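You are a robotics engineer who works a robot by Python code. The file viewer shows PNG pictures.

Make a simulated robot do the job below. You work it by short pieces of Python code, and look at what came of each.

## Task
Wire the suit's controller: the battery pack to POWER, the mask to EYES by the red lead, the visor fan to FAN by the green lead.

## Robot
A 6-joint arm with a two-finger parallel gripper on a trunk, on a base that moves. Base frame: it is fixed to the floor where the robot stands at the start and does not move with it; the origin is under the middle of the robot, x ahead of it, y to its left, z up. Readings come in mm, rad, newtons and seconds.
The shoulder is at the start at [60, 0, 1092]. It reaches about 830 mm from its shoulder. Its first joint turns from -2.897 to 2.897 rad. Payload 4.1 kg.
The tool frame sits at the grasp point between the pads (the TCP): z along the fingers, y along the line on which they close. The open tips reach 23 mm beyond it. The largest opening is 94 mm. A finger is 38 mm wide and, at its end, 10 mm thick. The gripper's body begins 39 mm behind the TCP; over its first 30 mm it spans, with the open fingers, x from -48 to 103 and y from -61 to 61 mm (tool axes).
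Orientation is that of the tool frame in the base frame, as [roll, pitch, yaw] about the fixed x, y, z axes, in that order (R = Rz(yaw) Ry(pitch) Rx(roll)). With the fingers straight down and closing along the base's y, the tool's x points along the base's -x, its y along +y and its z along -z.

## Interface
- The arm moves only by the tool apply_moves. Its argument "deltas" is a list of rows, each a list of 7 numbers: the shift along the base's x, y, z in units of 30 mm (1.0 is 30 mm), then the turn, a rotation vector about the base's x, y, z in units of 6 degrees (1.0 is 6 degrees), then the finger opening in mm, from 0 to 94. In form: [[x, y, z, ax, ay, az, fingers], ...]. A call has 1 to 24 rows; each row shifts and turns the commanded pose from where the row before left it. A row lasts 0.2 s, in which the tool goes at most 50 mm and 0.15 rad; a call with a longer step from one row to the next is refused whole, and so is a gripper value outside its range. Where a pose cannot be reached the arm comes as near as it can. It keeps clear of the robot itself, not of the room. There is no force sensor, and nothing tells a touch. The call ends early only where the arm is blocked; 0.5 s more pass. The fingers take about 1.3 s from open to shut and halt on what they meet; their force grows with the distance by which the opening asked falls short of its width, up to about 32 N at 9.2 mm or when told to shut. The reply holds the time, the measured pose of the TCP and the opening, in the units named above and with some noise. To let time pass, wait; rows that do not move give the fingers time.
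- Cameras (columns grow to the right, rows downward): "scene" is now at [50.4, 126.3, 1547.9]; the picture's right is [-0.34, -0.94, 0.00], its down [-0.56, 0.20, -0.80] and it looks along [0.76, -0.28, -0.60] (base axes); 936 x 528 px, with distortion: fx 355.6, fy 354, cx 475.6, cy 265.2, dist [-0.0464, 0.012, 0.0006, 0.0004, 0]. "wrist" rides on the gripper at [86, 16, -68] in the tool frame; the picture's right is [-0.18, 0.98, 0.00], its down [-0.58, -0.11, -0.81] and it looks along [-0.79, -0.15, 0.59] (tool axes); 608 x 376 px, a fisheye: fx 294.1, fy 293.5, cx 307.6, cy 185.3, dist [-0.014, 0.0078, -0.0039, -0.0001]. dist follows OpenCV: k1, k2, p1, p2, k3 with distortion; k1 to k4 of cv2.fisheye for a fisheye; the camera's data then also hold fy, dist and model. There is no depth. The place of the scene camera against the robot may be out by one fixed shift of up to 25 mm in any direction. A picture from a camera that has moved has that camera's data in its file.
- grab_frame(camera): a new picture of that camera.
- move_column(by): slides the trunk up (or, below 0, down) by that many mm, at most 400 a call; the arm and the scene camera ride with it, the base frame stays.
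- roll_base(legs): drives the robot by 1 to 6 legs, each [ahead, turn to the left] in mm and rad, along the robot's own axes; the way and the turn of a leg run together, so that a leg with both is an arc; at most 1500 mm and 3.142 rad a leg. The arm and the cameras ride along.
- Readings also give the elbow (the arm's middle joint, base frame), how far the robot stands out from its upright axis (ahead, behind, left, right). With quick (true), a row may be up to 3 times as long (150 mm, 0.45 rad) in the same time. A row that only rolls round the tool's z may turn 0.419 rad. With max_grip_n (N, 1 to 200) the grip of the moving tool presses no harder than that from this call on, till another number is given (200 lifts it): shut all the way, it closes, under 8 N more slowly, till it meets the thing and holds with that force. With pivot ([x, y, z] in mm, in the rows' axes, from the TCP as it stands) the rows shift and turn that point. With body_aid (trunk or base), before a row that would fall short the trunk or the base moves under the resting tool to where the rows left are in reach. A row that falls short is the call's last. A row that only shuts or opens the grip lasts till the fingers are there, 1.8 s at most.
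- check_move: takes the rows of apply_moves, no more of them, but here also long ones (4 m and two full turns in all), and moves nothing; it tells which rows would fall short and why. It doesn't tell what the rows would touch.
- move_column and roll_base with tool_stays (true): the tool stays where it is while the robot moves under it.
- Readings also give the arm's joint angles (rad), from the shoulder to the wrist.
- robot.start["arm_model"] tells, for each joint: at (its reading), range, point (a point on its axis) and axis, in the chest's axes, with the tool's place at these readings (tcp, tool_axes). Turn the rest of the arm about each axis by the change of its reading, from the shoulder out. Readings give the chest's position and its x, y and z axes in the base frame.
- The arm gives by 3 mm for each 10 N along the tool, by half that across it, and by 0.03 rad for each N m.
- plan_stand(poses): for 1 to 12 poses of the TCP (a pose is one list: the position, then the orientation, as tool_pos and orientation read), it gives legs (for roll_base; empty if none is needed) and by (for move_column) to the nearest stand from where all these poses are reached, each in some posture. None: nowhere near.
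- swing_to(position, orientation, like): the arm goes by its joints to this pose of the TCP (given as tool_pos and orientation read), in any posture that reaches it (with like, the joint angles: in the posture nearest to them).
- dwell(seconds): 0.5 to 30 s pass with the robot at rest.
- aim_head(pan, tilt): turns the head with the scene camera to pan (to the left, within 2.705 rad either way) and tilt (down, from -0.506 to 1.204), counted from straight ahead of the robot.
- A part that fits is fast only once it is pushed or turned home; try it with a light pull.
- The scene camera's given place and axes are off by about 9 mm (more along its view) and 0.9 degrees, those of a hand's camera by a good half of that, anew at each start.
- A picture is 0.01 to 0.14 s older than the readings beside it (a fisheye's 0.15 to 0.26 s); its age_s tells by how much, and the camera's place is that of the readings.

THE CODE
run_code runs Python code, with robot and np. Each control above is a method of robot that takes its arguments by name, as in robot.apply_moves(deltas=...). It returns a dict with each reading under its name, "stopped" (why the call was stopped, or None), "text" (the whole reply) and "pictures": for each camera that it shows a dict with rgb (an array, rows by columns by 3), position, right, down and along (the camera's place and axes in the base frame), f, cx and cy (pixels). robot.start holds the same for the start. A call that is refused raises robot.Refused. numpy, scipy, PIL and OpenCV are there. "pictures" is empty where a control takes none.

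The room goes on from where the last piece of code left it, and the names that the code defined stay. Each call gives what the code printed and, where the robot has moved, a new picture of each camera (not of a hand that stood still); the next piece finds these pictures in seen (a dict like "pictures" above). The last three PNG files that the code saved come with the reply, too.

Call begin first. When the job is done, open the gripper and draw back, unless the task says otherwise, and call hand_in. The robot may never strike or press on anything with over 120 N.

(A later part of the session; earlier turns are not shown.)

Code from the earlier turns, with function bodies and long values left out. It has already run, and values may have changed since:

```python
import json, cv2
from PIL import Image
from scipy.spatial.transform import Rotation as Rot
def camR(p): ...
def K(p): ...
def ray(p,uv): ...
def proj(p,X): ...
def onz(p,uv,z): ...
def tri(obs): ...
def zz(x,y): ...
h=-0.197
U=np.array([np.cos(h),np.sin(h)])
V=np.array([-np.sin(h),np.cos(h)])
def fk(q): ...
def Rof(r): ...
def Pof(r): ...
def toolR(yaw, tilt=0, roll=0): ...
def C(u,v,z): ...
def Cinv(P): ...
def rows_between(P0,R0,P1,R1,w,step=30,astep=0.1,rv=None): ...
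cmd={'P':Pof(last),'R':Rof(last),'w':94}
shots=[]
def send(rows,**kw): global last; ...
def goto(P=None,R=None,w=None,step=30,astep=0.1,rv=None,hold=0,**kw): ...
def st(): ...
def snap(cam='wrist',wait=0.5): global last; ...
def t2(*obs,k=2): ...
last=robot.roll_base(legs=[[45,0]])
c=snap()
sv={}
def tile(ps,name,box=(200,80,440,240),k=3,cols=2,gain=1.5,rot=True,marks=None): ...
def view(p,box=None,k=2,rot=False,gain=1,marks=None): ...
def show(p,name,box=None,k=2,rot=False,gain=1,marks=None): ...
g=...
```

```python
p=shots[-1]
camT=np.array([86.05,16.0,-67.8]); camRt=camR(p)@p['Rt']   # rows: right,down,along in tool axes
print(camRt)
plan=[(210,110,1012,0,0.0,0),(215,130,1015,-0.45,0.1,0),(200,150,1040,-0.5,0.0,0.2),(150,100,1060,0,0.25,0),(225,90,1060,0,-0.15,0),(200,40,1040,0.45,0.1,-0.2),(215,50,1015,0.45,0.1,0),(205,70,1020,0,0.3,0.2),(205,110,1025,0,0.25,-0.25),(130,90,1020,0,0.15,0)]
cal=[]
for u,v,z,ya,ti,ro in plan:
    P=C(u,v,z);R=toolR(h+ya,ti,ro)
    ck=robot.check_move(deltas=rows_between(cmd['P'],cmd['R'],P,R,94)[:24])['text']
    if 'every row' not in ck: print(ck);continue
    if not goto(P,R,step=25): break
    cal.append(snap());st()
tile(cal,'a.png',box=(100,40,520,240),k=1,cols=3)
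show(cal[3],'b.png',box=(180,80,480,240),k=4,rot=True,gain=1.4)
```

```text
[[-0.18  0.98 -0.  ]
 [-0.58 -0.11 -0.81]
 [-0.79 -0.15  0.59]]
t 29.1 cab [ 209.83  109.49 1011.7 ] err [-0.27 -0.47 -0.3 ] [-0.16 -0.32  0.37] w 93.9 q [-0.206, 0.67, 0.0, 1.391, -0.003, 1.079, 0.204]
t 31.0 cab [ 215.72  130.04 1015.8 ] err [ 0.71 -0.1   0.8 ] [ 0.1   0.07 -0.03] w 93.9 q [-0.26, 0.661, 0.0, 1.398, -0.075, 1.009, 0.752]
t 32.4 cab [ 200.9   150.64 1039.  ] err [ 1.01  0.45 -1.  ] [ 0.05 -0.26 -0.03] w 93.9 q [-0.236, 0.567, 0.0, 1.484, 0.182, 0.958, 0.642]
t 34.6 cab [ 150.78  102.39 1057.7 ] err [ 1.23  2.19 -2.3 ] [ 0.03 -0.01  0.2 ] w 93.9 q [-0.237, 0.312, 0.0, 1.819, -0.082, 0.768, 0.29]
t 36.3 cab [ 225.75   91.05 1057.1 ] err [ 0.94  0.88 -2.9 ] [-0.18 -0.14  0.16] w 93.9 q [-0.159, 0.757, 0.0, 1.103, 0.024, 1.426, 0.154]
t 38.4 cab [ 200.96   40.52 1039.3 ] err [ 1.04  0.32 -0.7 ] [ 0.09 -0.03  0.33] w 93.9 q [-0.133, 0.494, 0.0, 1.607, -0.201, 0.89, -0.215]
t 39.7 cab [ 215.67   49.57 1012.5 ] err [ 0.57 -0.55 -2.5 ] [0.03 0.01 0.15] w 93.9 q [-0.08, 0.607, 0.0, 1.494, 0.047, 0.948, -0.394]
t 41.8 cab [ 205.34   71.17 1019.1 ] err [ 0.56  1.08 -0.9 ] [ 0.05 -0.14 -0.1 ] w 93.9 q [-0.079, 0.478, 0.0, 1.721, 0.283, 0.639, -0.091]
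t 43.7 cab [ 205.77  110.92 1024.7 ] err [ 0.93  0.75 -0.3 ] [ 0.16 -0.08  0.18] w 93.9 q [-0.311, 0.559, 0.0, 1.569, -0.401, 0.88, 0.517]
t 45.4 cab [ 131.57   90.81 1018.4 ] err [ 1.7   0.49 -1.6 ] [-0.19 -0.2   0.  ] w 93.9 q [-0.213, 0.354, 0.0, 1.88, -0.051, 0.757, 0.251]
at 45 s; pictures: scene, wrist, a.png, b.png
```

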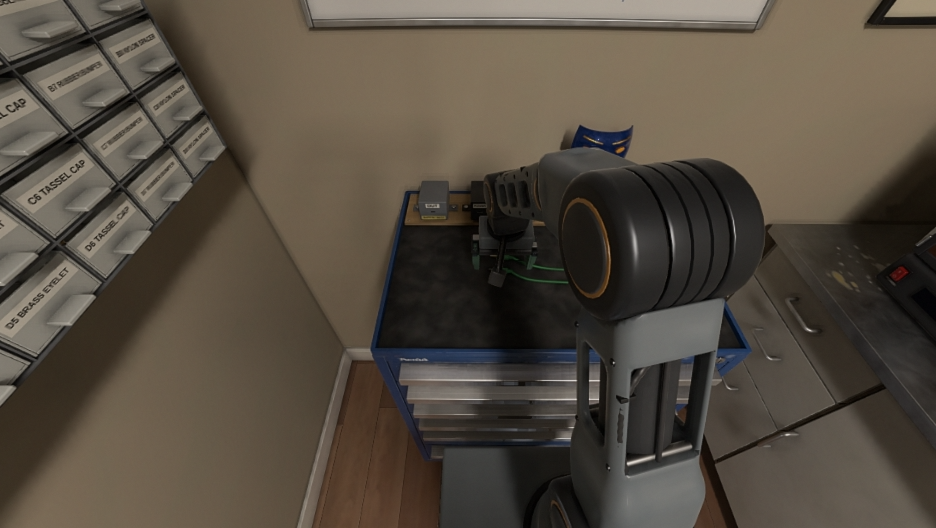

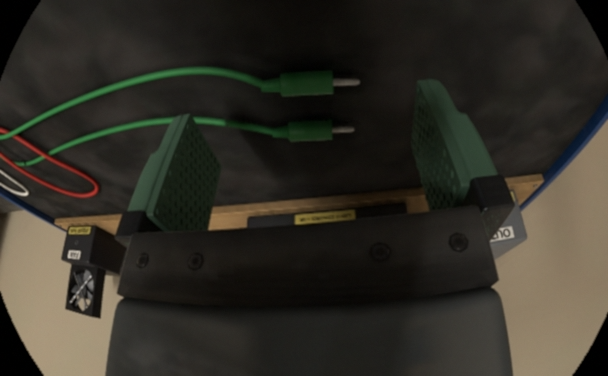

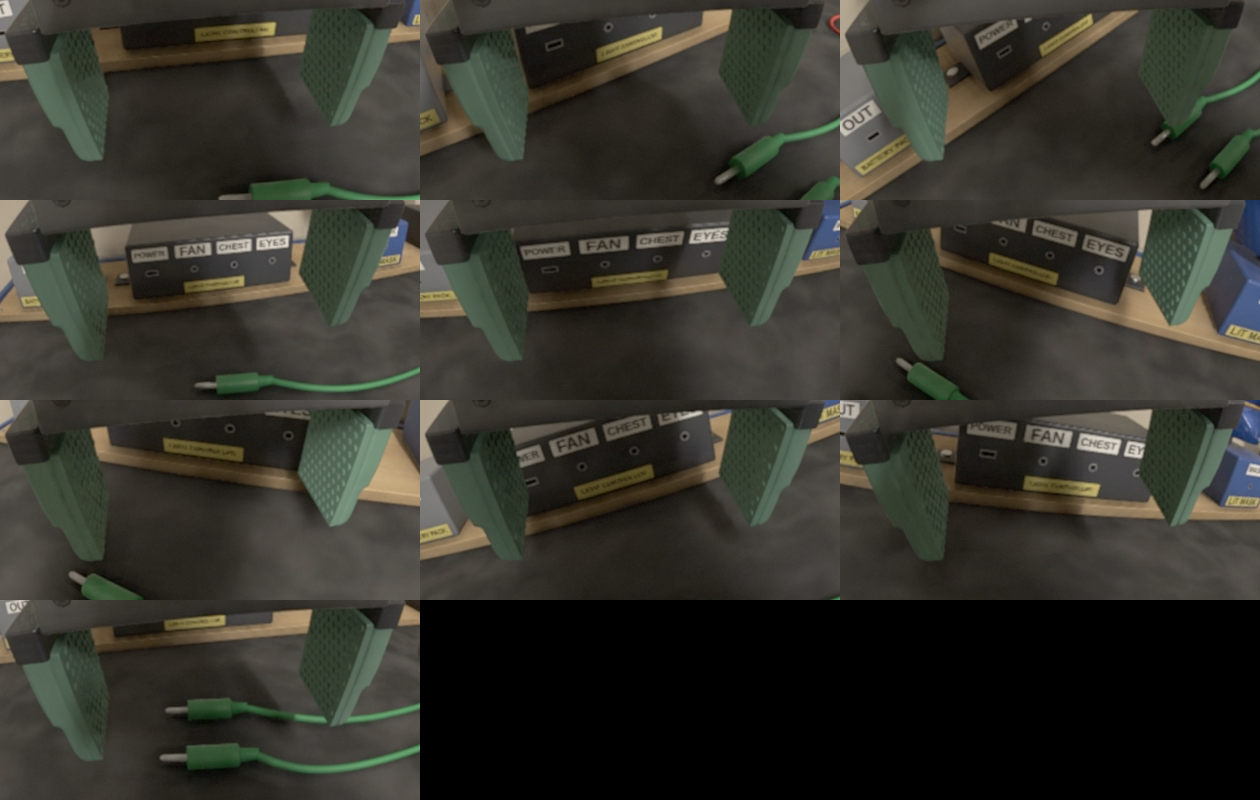

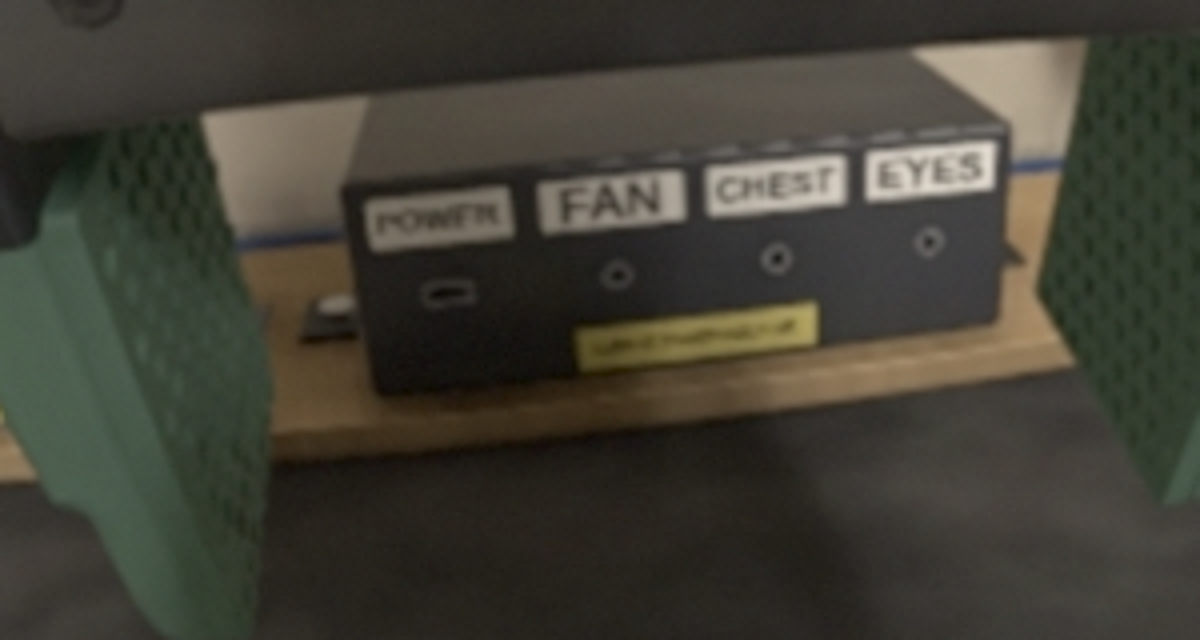

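```python
def unrot(x,y,box,k): # pixel in a rotated zoom -> raw pixel
    return (box[2]-(x+.5)/k-.5, box[3]-(y+.5)/k-.5)
B=(180,80,480,240);B2=(200,80,440,240)
r3={'POWER':(449,293),'FAN':(618,274),'CHEST':(777,258),'EYES':(929,242)}
r3={k:unrot(*v,B,4) for k,v in r3.items()}
oL={'POWER':unrot(1050-720,594-480,B2,3),'FAN':unrot(1204-720,580-480,B2,3),'CHEST':unrot(1343-720,569-480,B2,3)}
oR={'FAN':unrot(118,615-480,B2,3),'CHEST':unrot(271,599-480,B2,3),'EYES':unrot(425,585-480,B2,3)}
SK={}
for k in r3:
    obs=[(cal[3],r3[k])]+([(sv['ctlL'],oL[k])] if k in oL else [])+([(sv['ctlR'],oR[k])] if k in oR else [])
    X,e=tri(obs);SK[k]=X;print(k,Cinv(X),e)
U3=np.r_[U,0];V3=np.r_[V,0];Z3=np.array([0,0,1.])
def rect(p,X0,e1,e2,half=(10,10),res=0.2):
    xs=np.arange(-half[0],half[0]+1e-6,res);ys=np.arange(-half[1],half[1]+1e-6,res)
    gx,gy=np.meshgrid(xs,ys)
    P=X0+gx[...,None]*e1+gy[...,None]*e2
    uv=proj(p,P.reshape(-1,3)).reshape(len(ys),len(xs),2).astype(np.float32)
    return cv2.remap(p['rgb'],uv[...,0],uv[...,1],cv2.INTER_CUBIC)
views=[sv['ctlR'],sv['ctlL']]+cal[1:9]
rowsI=[]
for k in SK:
    rowsI.append(np.hstack([rect(p,SK[k],-V3,-Z3,(12,12),0.2) for p in views]))
I=np.vstack(rowsI);Image.fromarray(np.clip(I*2.0,0,255).astype(np.uint8)).save('a.png')
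```

```text
POWER [292.68 135.42 991.65] [array([ 0.2, -0.8]), array([-0.2,  0.9])]
FAN [289.21  97.74 993.17] [array([ 0.8, -0.9]), array([-0.6,  1.2]), array([-0.3, -0. ])]
CHEST [288.69  61.11 992.95] [array([ 0.5, -0.7]), array([-0.3,  1.2]), array([-0.3, -0.4])]
EYES [284.92  25.18 994.83] [array([0., 0.]), array([-0. , -0.1])]
at 45 s; pictures: a.png
```

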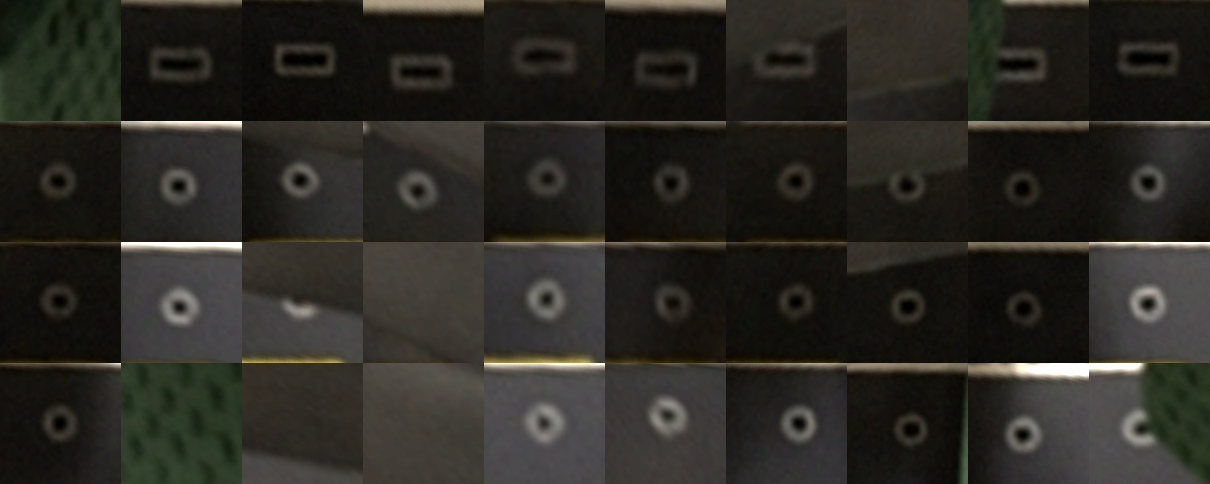

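```python
from scipy.optimize import least_squares
from scipy.ndimage import gaussian_filter
def templ(kind,res=0.2,rim=1.0):
    if kind=='jack':
        xs=np.arange(-5,5+1e-6,res);gx,gy=np.meshgrid(xs,xs);r=np.hypot(gx,gy)
        T=np.where(r<1.85,-0.8,np.where(r<3.4,rim,0))
    else:
        gx,gy=np.meshgrid(np.arange(-7.6,7.6+1e-6,res),np.arange(-4.6,4.6+1e-6,res))
        T=np.where((abs(gx)<4.4)&(abs(gy)<1.45),-0.8,np.where((abs(gx)<5.9)&(abs(gy)<3),rim,0))
    return gaussian_filter(T.astype(np.float32),0.55/res)
def findsock(p,X0,kind,srch=4,rim=1.0):
    T=templ(kind,rim=rim);res=0.2
    half=((T.shape[1]-1)/2*res+srch,(T.shape[0]-1)/2*res+srch)
    I=rect(p,X0,-V3,-Z3,half,res).astype(np.float32)[...,:2].mean(2)
    M=cv2.matchTemplate(I,T,cv2.TM_CCOEFF_NORMED);_,mx,_,(x,y)=cv2.minMaxLoc(M)
    dx=dy=0
    if 0<x<M.shape[1]-1: dx=(M[y,x-1]-M[y,x+1])/(2*(M[y,x-1]-2*mx+M[y,x+1]))
    if 0<y<M.shape[0]-1: dy=(M[y-1,x]-M[y+1,x])/(2*(M[y-1,x]-2*mx+M[y+1,x]))
    X=X0-V3*((x+dx)*res-srch)-Z3*((y+dy)*res-srch)
    return proj(p,X),mx,X
valid={'POWER':[1,2,3,4,5,9],'FAN':[0,1,2,3,4,5,6,8,9],'CHEST':[0,1,4,5,6,7,8,9],'EYES':[0,4,5,6,7,8]}
OBS=[]
for k in valid:
    for i in valid[k]:
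        uv,sc,X=findsock(views[i],SK[k],'usb' if k=='POWER' else 'jack')
        OBS.append((views[i],k,uv));print(k,i,uv,round(sc,2))
def corr(p,x):
    # x: rot (rad, camera axes), shift (mm, camera axes)
    q=dict(p);R0=p.get('R0');P0=p.get('P0')
    if R0 is None: R0=camR(p);P0=np.array(p['position'],float)
    R=Rot.from_rotvec(x[:3]).as_matrix()@R0
    q['R0']=R0;q['P0']=P0
    q['right'],q['down'],q['along']=R;q['position']=P0+R0.T@x[3:6]
    return q
def bundle(OBS,SK,x0=np.zeros(6),verbose=True):
    names=sorted({k for _,k,_ in OBS})
    def res(x):
        r=[]
        for p,k,uv in OBS:
            i=names.index(k);r.append((proj(corr(p,x[:6]),x[6+3*i:9+3*i])-uv)/0.4)
        return np.r_[np.concatenate(r),x[:3]/0.01,x[3:6]/4]
    sol=least_squares(res,np.r_[x0,np.concatenate([SK[k] for k in names])],x_scale=np.r_[[.01]*3,[1]*(3+3*len(names))],loss='soft_l1')
    x=sol.x;r=res(x)[:-6].reshape(-1,2)*0.4
    cov=np.linalg.inv(sol.jac.T@sol.jac);sd=np.sqrt(np.diag(cov))
    if verbose:
        print('rot deg',np.degrees(x[:3]),'shift',x[3:6],'sd',np.degrees(sd[:3]),sd[3:6],'rms',r.std())
        for i,k in enumerate(names): print(k,Cinv(x[6+3*i:9+3*i]),sd[6+3*i:9+3*i])
    return x[:6],{k:x[6+3*i:9+3*i] for i,k in enumerate(names)},r
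HX,SK2,r=bundle(OBS,SK)
for (p,k,uv),e in zip(OBS,r): print(k,[i for i,v in enumerate(views) if v is p],e)
```

```text
POWER 1 [329.3  201.25] 0.84
POWER 2 [384.85 194.65] 0.87
POWER 3 [354.93 187.6 ] 0.82
POWER 4 [367.48 166.16] 0.85
POWER 5 [389.38 169.69] 0.81
POWER 9 [371.19 185.47] 0.88
FAN 0 [400.31 194.29] 0.84
FAN 1 [278.09 205.92] 0.87
FAN 2 [330.82 212.09] 0.84
FAN 3 [313.24 213.13] 0.82
FAN 4 [324.95 170.64] 0.79
FAN 5 [334.38 175.03] 0.82
FAN 6 [356.14 197.88] 0.86
FAN 8 [357.44 172.59] 0.92
FAN 9 [316.13 178.2 ] 0.85
CHEST 0 [349.01 199.47] 0.82
CHEST 1 [231.8  209.78] 0.84
CHEST 4 [285.13 174.8 ] 0.84
CHEST 5 [281.79 180.46] 0.76
CHEST 6 [309.55 183.9 ] 0.81
CHEST 7 [289.5  210.77] 0.87
CHEST 8 [305.21 188.34] 0.87
CHEST 9 [266.34 171.87] 0.9
EYES 0 [297.69 204.29] 0.86
EYES 4 [247.15 178.93] 0.82
EYES 5 [233.12 185.6 ] 0.75
EYES 6 [260.36 169.11] 0.85
EYES 7 [231.07 203.78] 0.83
EYES 8 [254.54 203.25] 0.82
rot deg [-0.69 -0.75  0.52] shift [-1.01  5.19 -2.03] sd [0.24 0.21 0.19] [1.07 0.98 1.12] rms 0.8545459786890818
CHEST [291.25  62.45 994.38] [0.75 0.7  0.58]
EYES [291.2   25.12 994.36] [0.91 0.82 0.77]
FAN [290.67  99.53 994.91] [0.6  0.66 0.66]
POWER [290.73 137.49 995.14] [0.75 0.62 0.69]
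POWER [1] [-0.12  0.18]
POWER [2] [ 0.33 -2.24]
POWER [3] [0.09 0.75]
POWER [4] [-0.48 -0.  ]
POWER [5] [ 1.39 -0.3 ]
POWER [9] [-0.6  0. ]
FAN [0] [-1.41 -0.23]
FAN [1] [-0.34  0.09]
FAN [2] [ 0.51 -2.23]
FAN [3] [0.09 0.61]
FAN [4] [ 0.23 -0.4 ]
FAN [5] [ 2.09 -0.41]
FAN [6] [0.35 1.08]
FAN [8] [-0.51  1.26]
FAN [9] [-0.32  0.03]
CHEST [0] [-1.   -0.48]
CHEST [1] [-0.02  0.02]
CHEST [4] [ 0.12 -0.47]
CHEST [5] [ 2.43 -0.27]
CHEST [6] [0.58 0.8 ]
CHEST [7] [-0.97  0.23]
CHEST [8] [-0.07  0.57]
CHEST [9] [-0.02 -0.07]
EYES [0] [-0.87 -0.53]
EYES [4] [ 0.02 -0.35]
EYES [5] [ 2.2  -0.19]
EYES [6] [0.59 0.69]
EYES [7] [-1.14  0.07]
EYES [8] [0.03 0.69]
at 45 s; pictures: none, as the robot has not moved
```

```python
SK.update(SK2)
def cc(p): return corr(p,HX)
def onplane(p,uv,X0,n):
    d=ray(p,uv);return p['position']+d*(((X0-p['position'])@n)/(d@n))[...,None]
for k,n,xy in [('fan','fan',(333,113)),('mask','mask',(1037-720,112)),('bat','bat',(363,108))]:
    X=onplane(cc(sv[n]),unrot(*xy,B2,3),SK['FAN'],U3);SK[k]=X;print(k,Cinv(X))
print('fan', tri([(cc(sv['fan']),unrot(333,113,B2,3)),(cc(c),unrot(557,360,(0,0,608,376),2))]), SK['fan'])
def grid(I,half,res,step=10):
    I=I.copy()
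    for x in np.arange(-half[0],half[0]+1,step): cv2.line(I,(int((x+half[0])/res),0),(int((x+half[0])/res),I.shape[0]),(255,255,0) if x==0 else (120,120,120),1) if x%50==0 else None
    for y in np.arange(-half[1],half[1]+1,step): cv2.line(I,(0,int((y+half[1])/res)),(I.shape[1],int((y+half[1])/res)),(255,255,0) if y==0 else (120,120,120),1) if y%50==0 else None
    return I
ims=[]
for p,k in [(sv['bat'],'mask'),(sv['ctlL'],'mask'),(sv['ctlL'],'fan')]:
    I=rect(cc(p),SK[k]+Z3*100,U3,-Z3,(100,150),0.4);I=(255*(I/255)**0.7).astype(np.uint8);ims.append(grid(I,(100,150),0.4))
Image.fromarray(np.hstack(ims)).save('a.png')
```

```text
fan [ 290.67 -265.56  994.21]
mask [ 290.67 -119.53  993.89]
bat [290.67 245.75 994.79]
fan (array([ 750.23, -440.93,  997.5 ]), [array([ 2.3, -0.2]), array([-1.5,  0.1])]) [ 755.77 -444.12  994.21]
at 45 s; pictures: a.png
```

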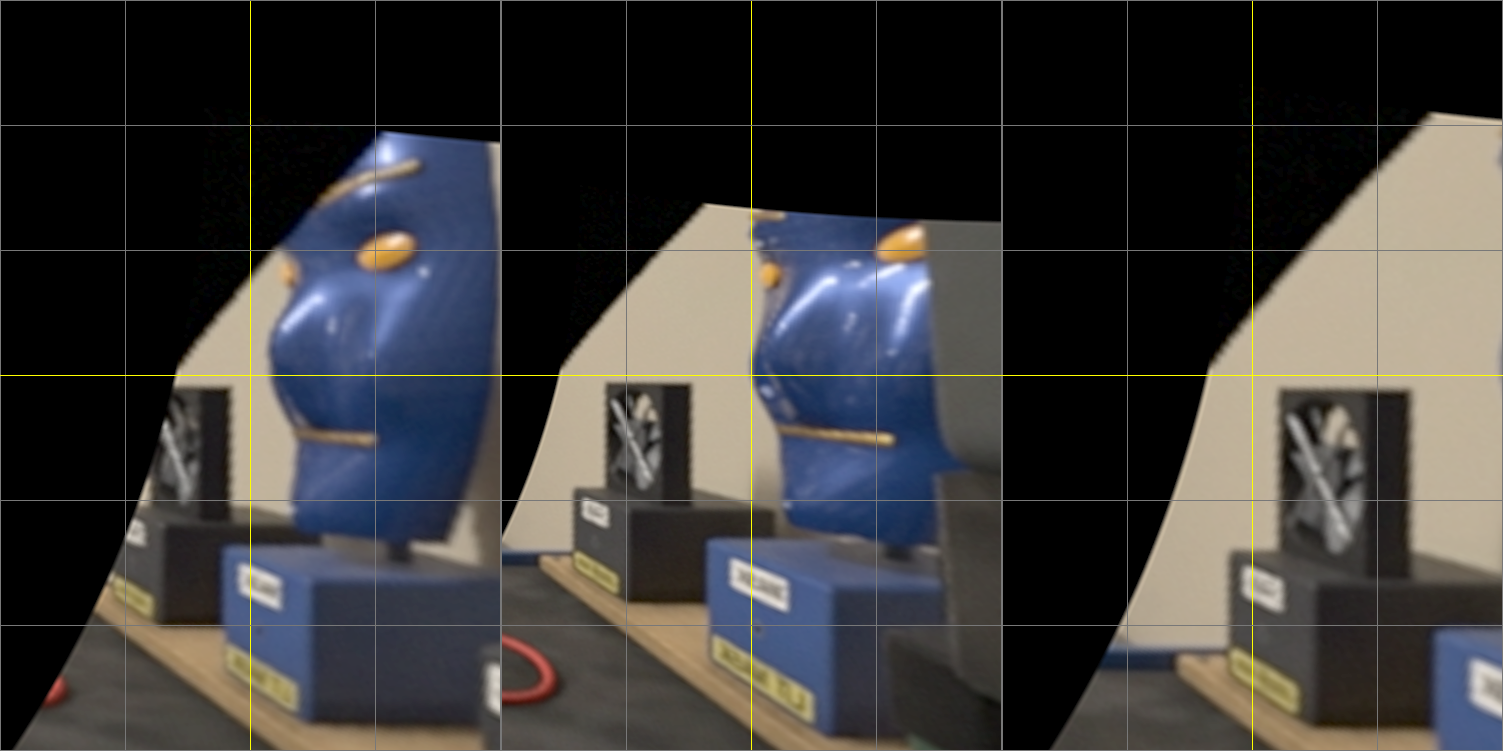

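```python
print(Cinv(seen['scene']['position']))
goto(C(100,90,1150),toolR(h,0),94);
P=C(30,260,1290);R=toolR(h+1.3,0)
print(robot.check_move(deltas=rows_between(cmd['P'],cmd['R'],P,R,94))['text'])
goto(C(40,200,1290),R,12.5);st()
last=robot.aim_head(pan=0.2,tilt=0.45)
sc=snap('scene');wc=snap()
uv=proj(sc,sc['tcp']);print(uv)
show(sc,'a.png',box=(int(uv[0])-130,int(uv[1])-200,int(uv[0])+130,int(uv[1])+50),k=4,gain=1.3)
show(wc,'b.png',box=(180,60,480,260),k=4,rot=True,gain=1.3)
```

```text
[-332.84  165.05 1524.4 ]
every row is in reach
t 50.0 cab [  40.42  201.1  1288.9 ] err [ 0.63  1.   -1.1 ] [-0.14 -0.03  0.26] w 13.1 q [-0.515, 0.133, 0.0, 1.34, -0.003, 1.669, -0.787]
[524.54 348.13]
at 52 s; pictures: scene, wrist, a.png, b.png
```

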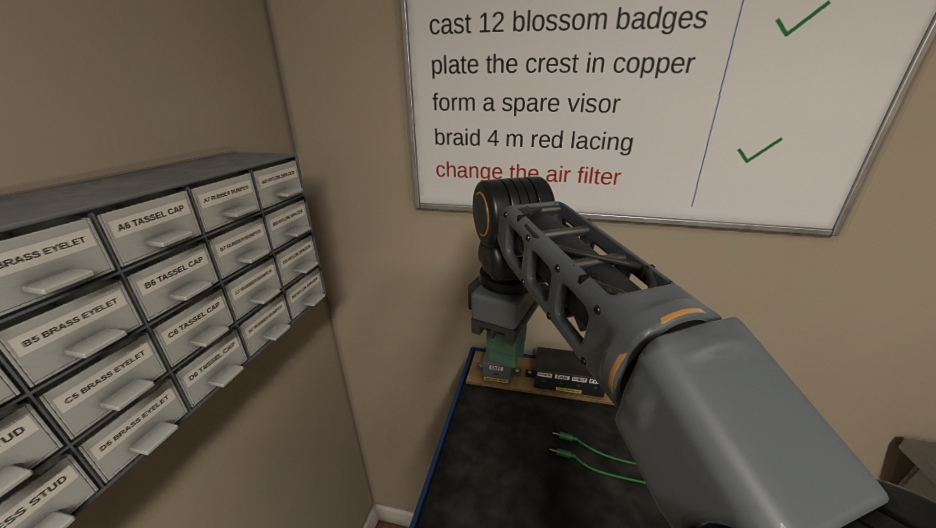

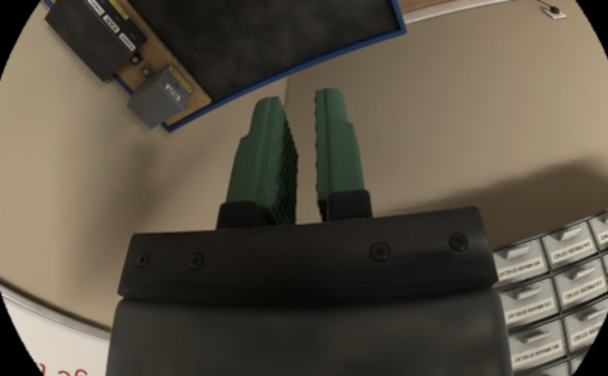

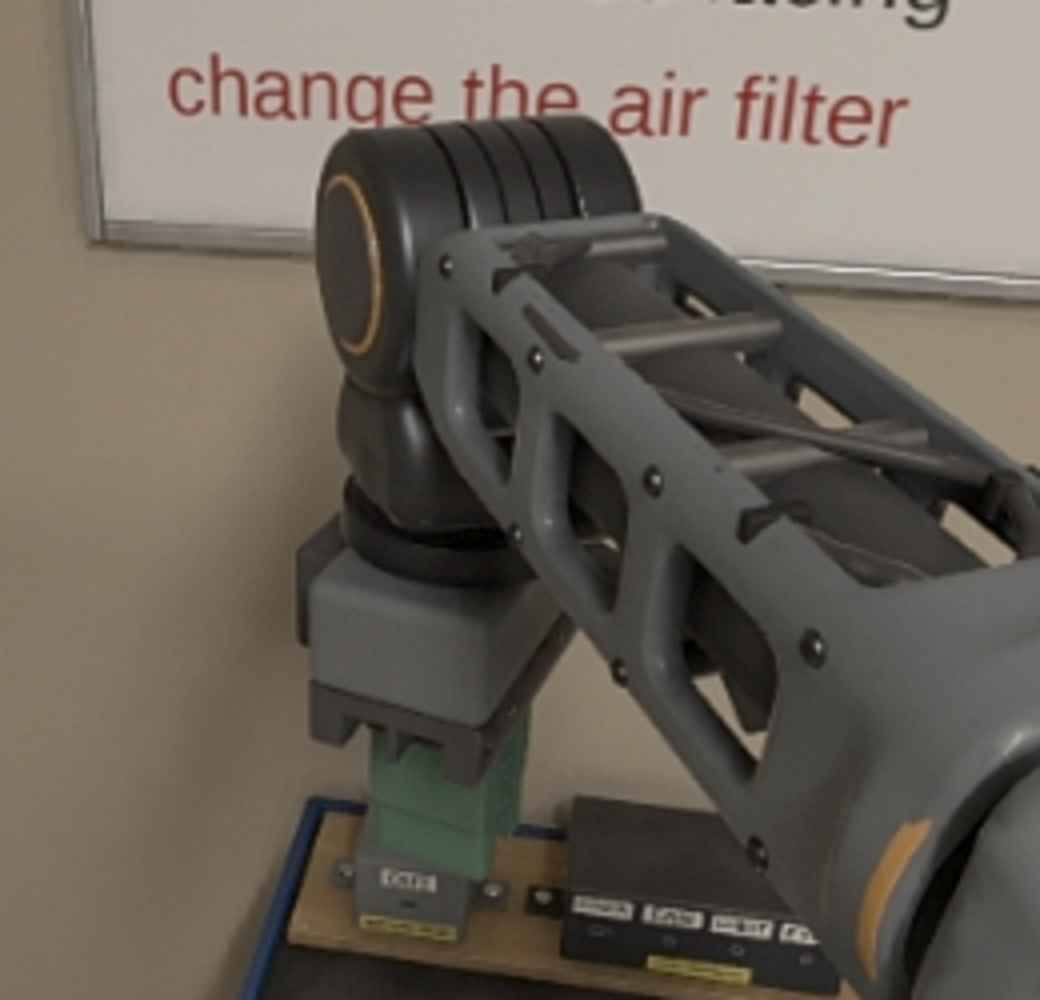

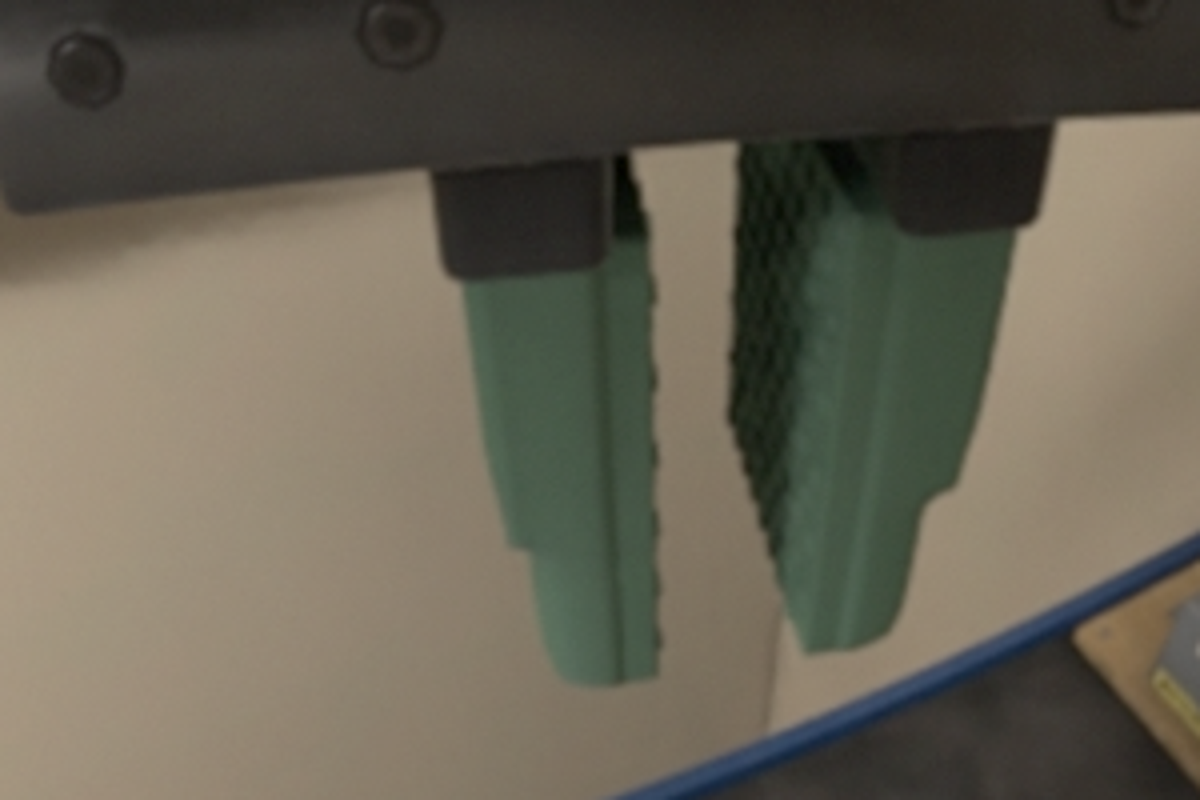

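```python
def T2W(p,x): return p['tcp']+np.array(x,float)@p['Rt'].T
pts=[(x,0,18) for x in (-50,-43,-36,-29,-19,0,19)]+[(19,6.5,23),(19,-6.5,23),(-19,-6.5,23),(19,6.5,0),(19,-6.5,0)]
print(proj(cc(wc),T2W(wc,pts)))
show(wc,'b.png',box=(220,60,400,240),k=5,rot=True,gain=1.3,marks=proj(cc(wc),T2W(wc,pts)))
gs=[]
for ya in (1.65,2.4):
    goto(C(20,230,1370),toolR(h+ya,0));st();gs.append(snap('scene'))
bx=[]
for g in gs:
    uv=proj(g,g['tcp']);bx.append((int(uv[0])-110,int(uv[1])-180,int(uv[0])+70,int(uv[1])+40))
tile(gs,'a.png',box=bx,k=4,rot=False,gain=1.4)
```

```text
[[320.44 198.68]
 [318.68 191.46]
 [316.77 183.71]
 [314.72 175.38]
 [311.51 162.36]
 [304.32 133.47]
 [295.45  98.18]
 [312.08  88.5 ]
 [279.78  93.37]
 [298.19 156.21]
 [313.09 126.9 ]
 [275.42 132.03]]
t 53.6 cab [  19.41  232.29 1370.4 ] err [-0.13  2.36  0.4 ] [0.18 0.07 0.09] w 13.1 q [-0.604, 0.239, 0.0, 0.946, 0.003, 1.957, -1.044]
t 56.0 cab [  20.84  229.72 1369.1 ] err [ 0.77 -0.44 -0.9 ] [-0.08  0.2   0.03] w 13.1 q [-0.602, 0.246, 0.0, 0.941, -0.002, 1.958, -1.798]
at 56 s; pictures: scene, wrist, b.png, a.png
```

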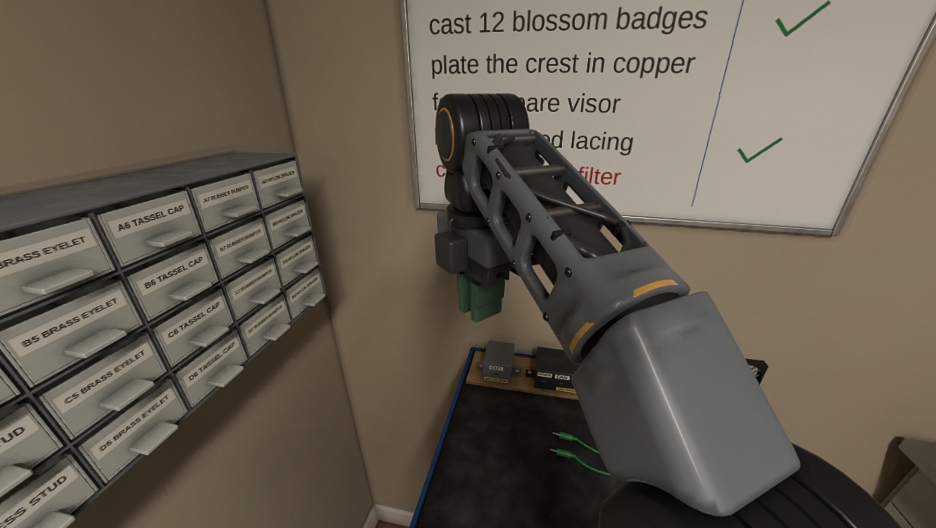

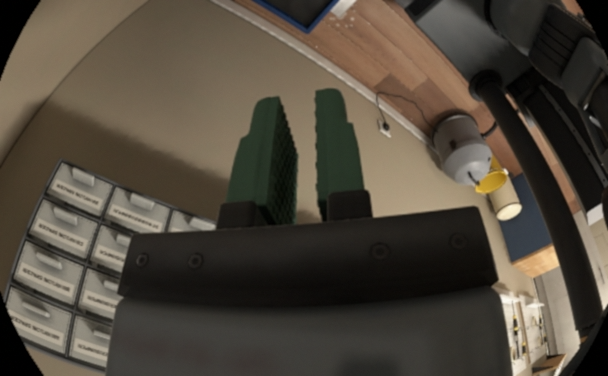

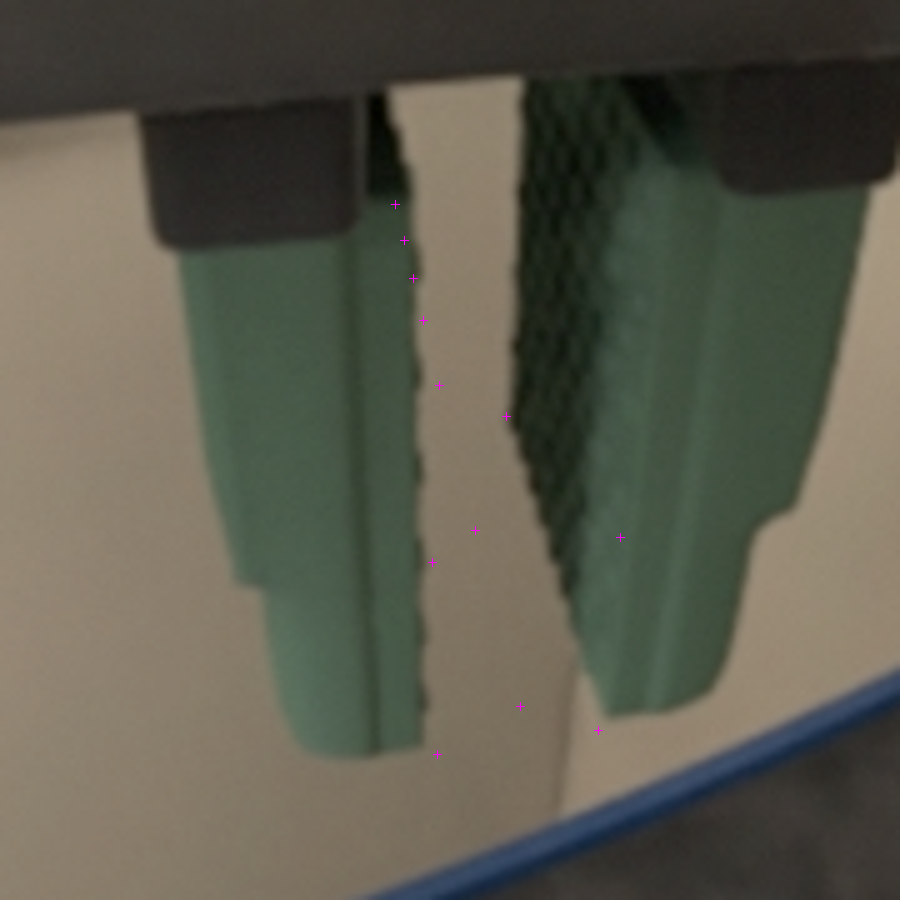

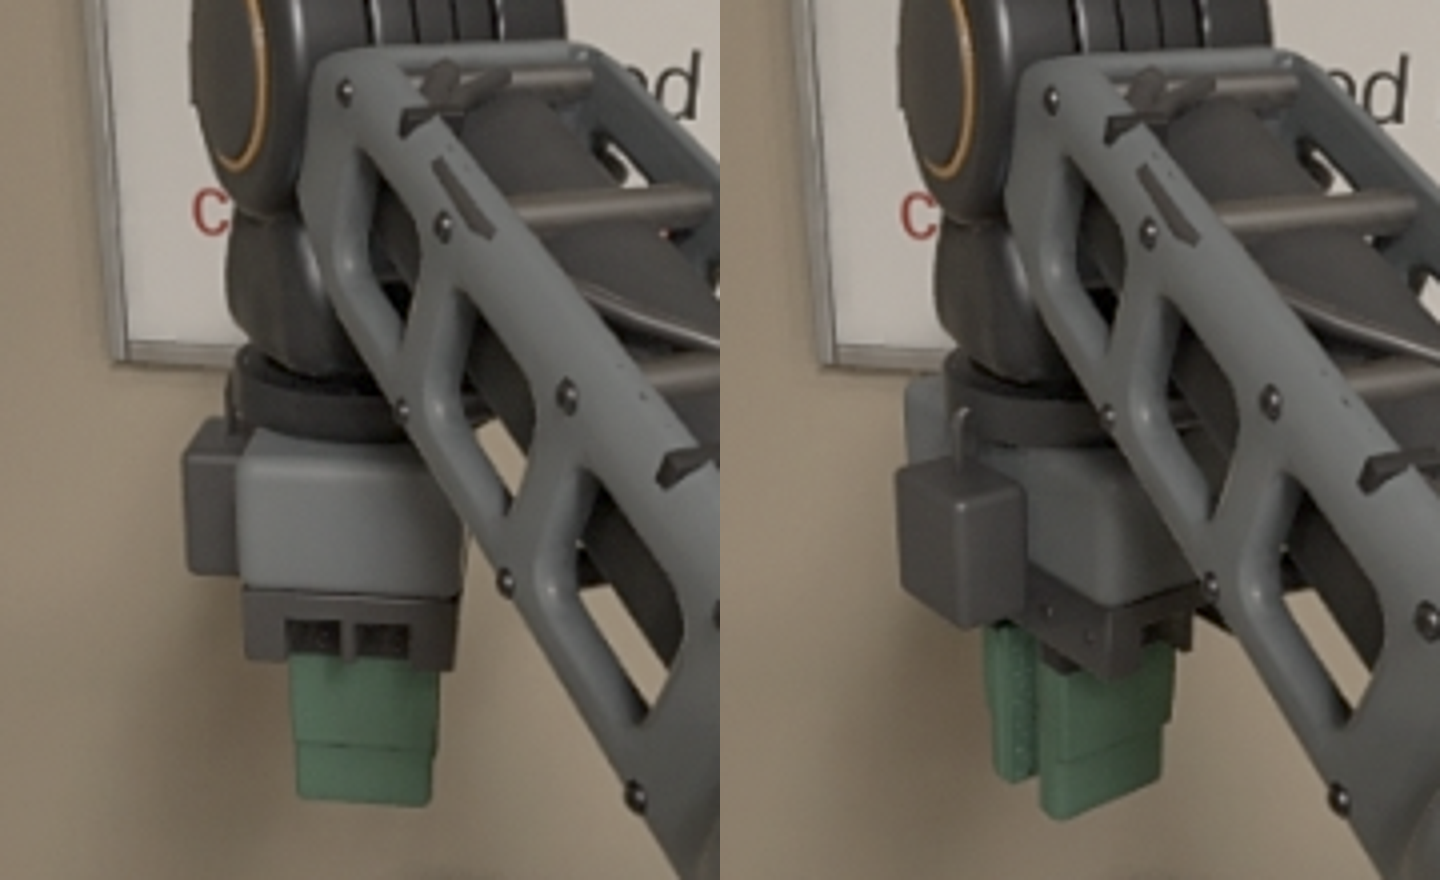

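```python
goto(C(40,100,1250),toolR(h+0.3,0),50,step=40,astep=0.14)
last=robot.aim_head(pan=-0.1,tilt=0.85)
goto(C(60,-150,1180),toolR(h-1.6,0),step=40,astep=0.14);st()
goto(C(50,-255,1080),toolR(h-np.pi+0.0,0),step=30,astep=0.14);st()
w_a=snap()
show(w_a,'a.png',rot=True,gain=1.3)
```

```text
t 64.4 cab [  59.62 -150.54 1180.1 ] err [-0.48 -0.46  0.1 ] [ 0.08 -0.17  0.14] w 49.7 q [0.386, 0.105, 0.0, 1.7, 0.005, 1.339, 1.216]
t 67.2 cab [  51.09 -254.93 1077.4 ] err [ 1.08 -0.15 -2.6 ] [ 0.07 -0.13  0.06] w 49.7 q [0.609, 0.312, 0.0, 1.74, 0.003, 1.089, 2.536]
at 68 s; pictures: scene, wrist, a.png
```

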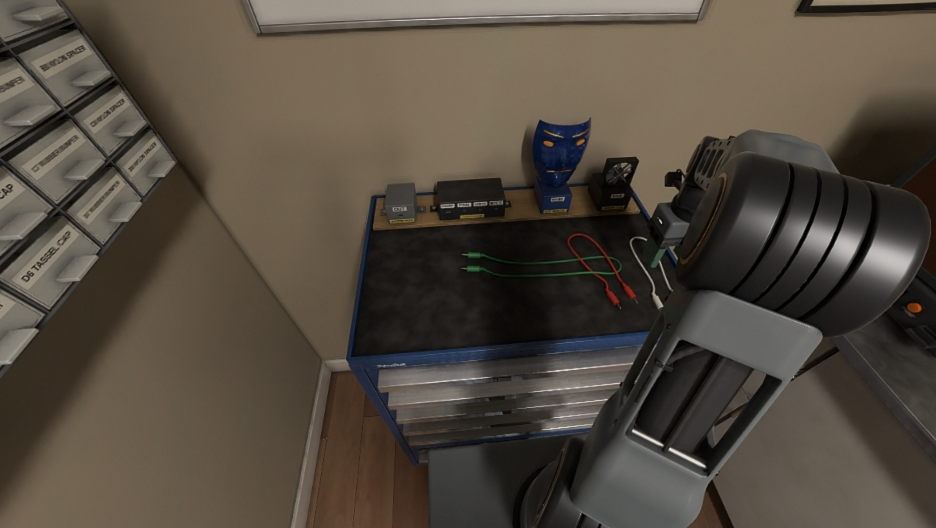

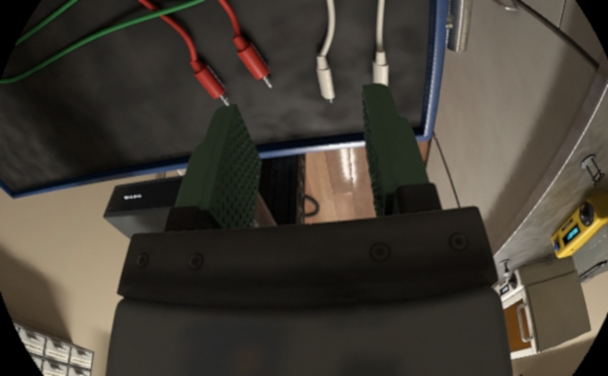

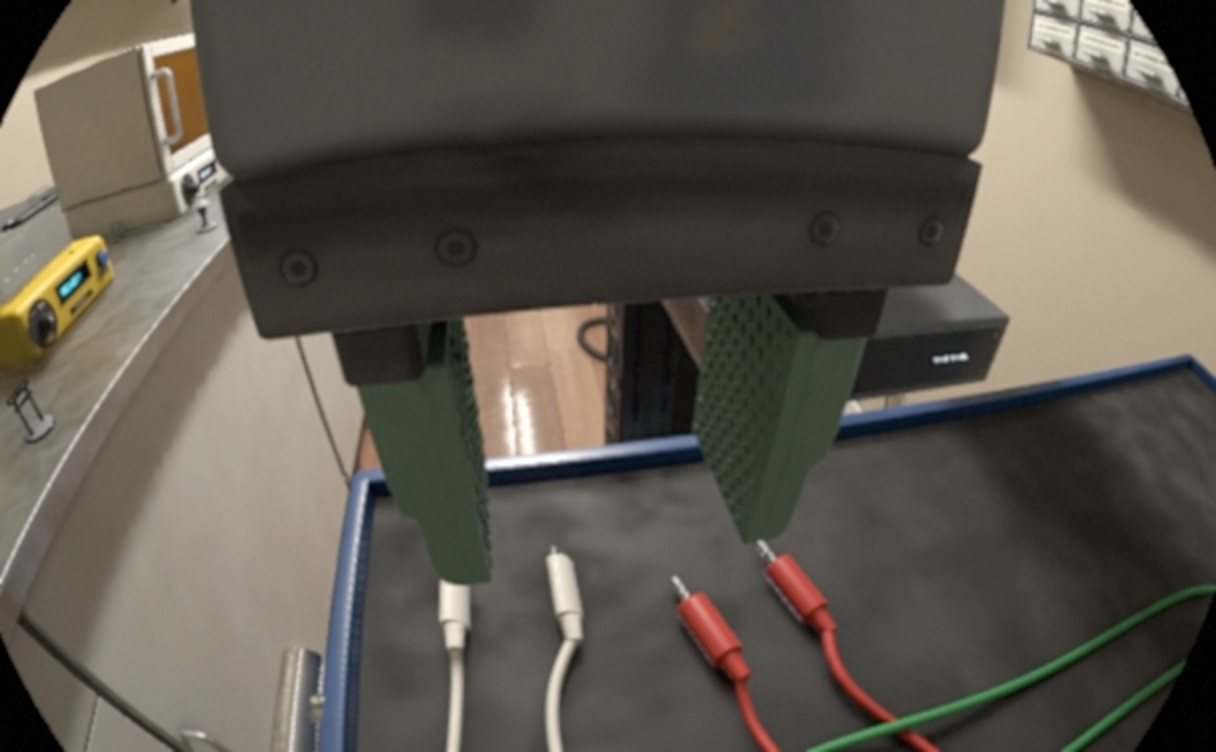

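```python
goto(C(45,-262,1020),toolR(h-np.pi,0),94,step=20);st();w_b=snap()
goto(C(10,-255,1020),toolR(h-np.pi+0.7,0),94,step=20);st();w_c=snap()
goto(C(20,-262,1020),toolR(h-np.pi+1.5,0),94,step=20);st();w_d=snap()
tile([w_b,w_c,w_d],'a.png',box=(220,20,420,170),k=4,gain=1.1)
```

```text
t 69.0 cab [  44.73 -261.91 1020.2 ] err [-0.25  0.14  0.2 ] [ 0.01 -0.12  0.  ] w 93.4 q [0.63, 0.391, 0.0, 1.815, 0.003, 0.934, 2.51]
t 71.5 cab [  11.14 -255.56 1019.3 ] err [ 1.   -0.77 -0.7 ] [-0.02 -0.27  0.29] w 93.4 q [0.665, 0.304, 0.0, 1.948, 0.005, 0.888, 1.77]
t 74.1 cab [  22.98 -263.8  1018.8 ] err [ 2.57 -2.35 -1.2 ] [ 0.14 -0.13  0.06] w 93.4 q [0.661, 0.342, 0.0, 1.888, 0.005, 0.911, 0.979]
at 75 s; pictures: scene, wrist, a.png
```

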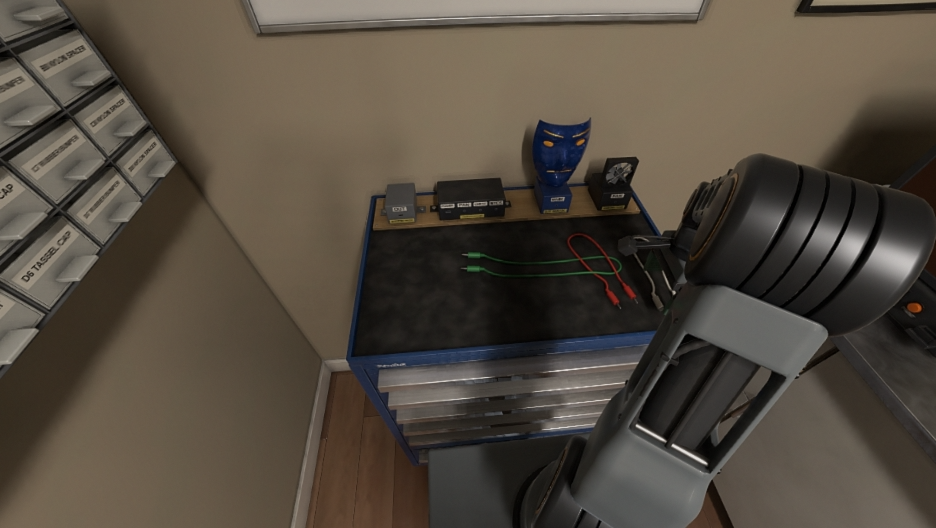

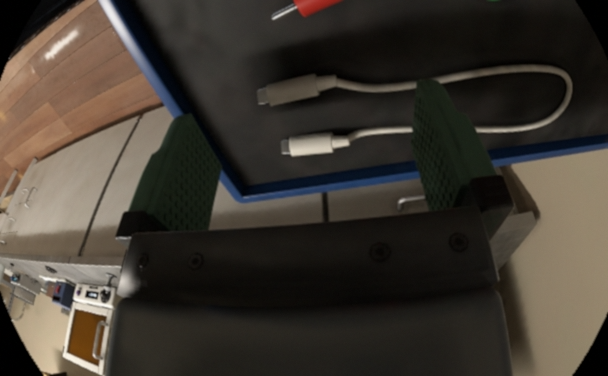

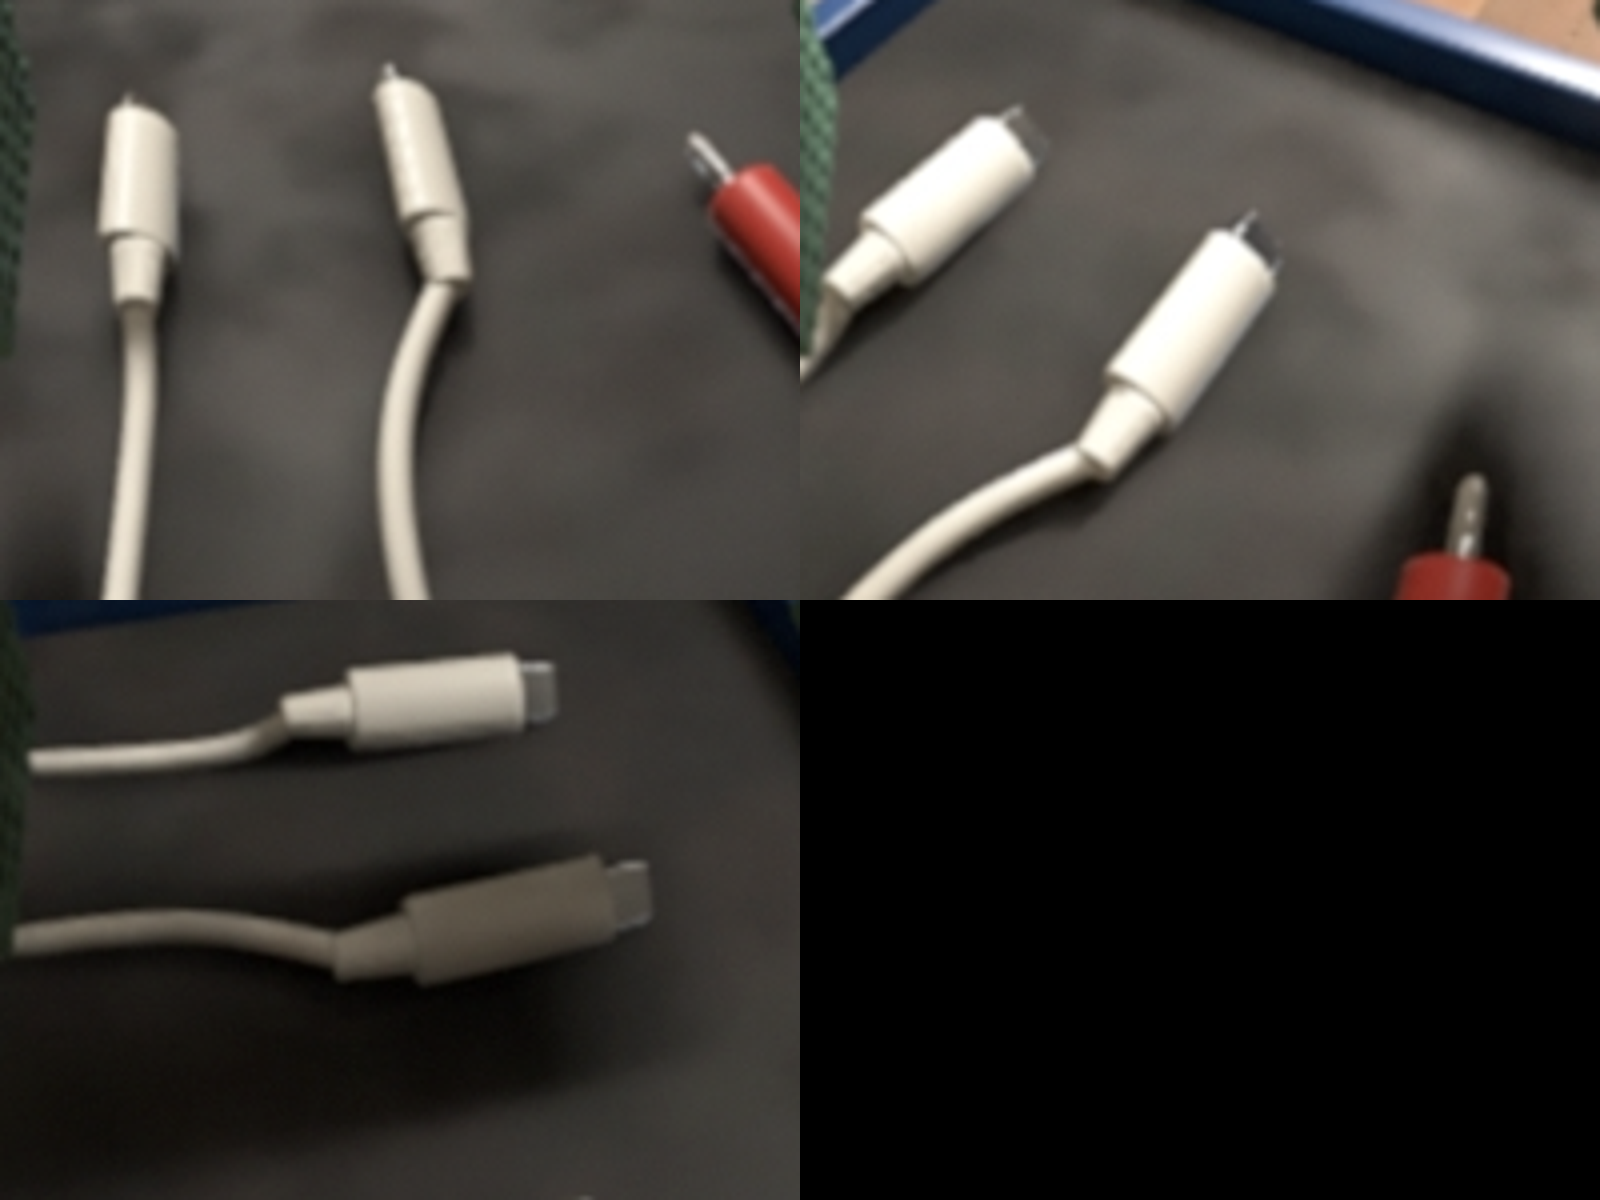

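```python
goto(C(20,-262,1020),toolR(h-0.7,0),94,step=20,astep=0.14);st();w_e=snap()
goto(C(15,-268,1003),toolR(h,0.15),94,step=20);st();w_f=snap()
tile([w_e,w_f],'a.png',box=(220,50,420,200),k=4,gain=1.2)
show(w_f,'b.png',box=(240,90,380,190),k=10,rot=True,gain=1.3)
```

```text
t 76.3 cab [  22.06 -262.26 1019.2 ] err [ 1.97 -0.65 -0.8 ] [ 0.23 -0.01  0.14] w 93.4 q [0.661, 0.34, 0.0, 1.89, 0.003, 0.913, 0.035]
t 78.8 cab [  16.09 -266.61 1002.  ] err [ 1.35  1.15 -1.  ] [ 0.32 -0.01 -0.1 ] w 93.4 q [0.721, 0.316, 0.0, 1.993, 0.152, 0.728, -0.824]
at 79 s; pictures: scene, wrist, a.png, b.png
```

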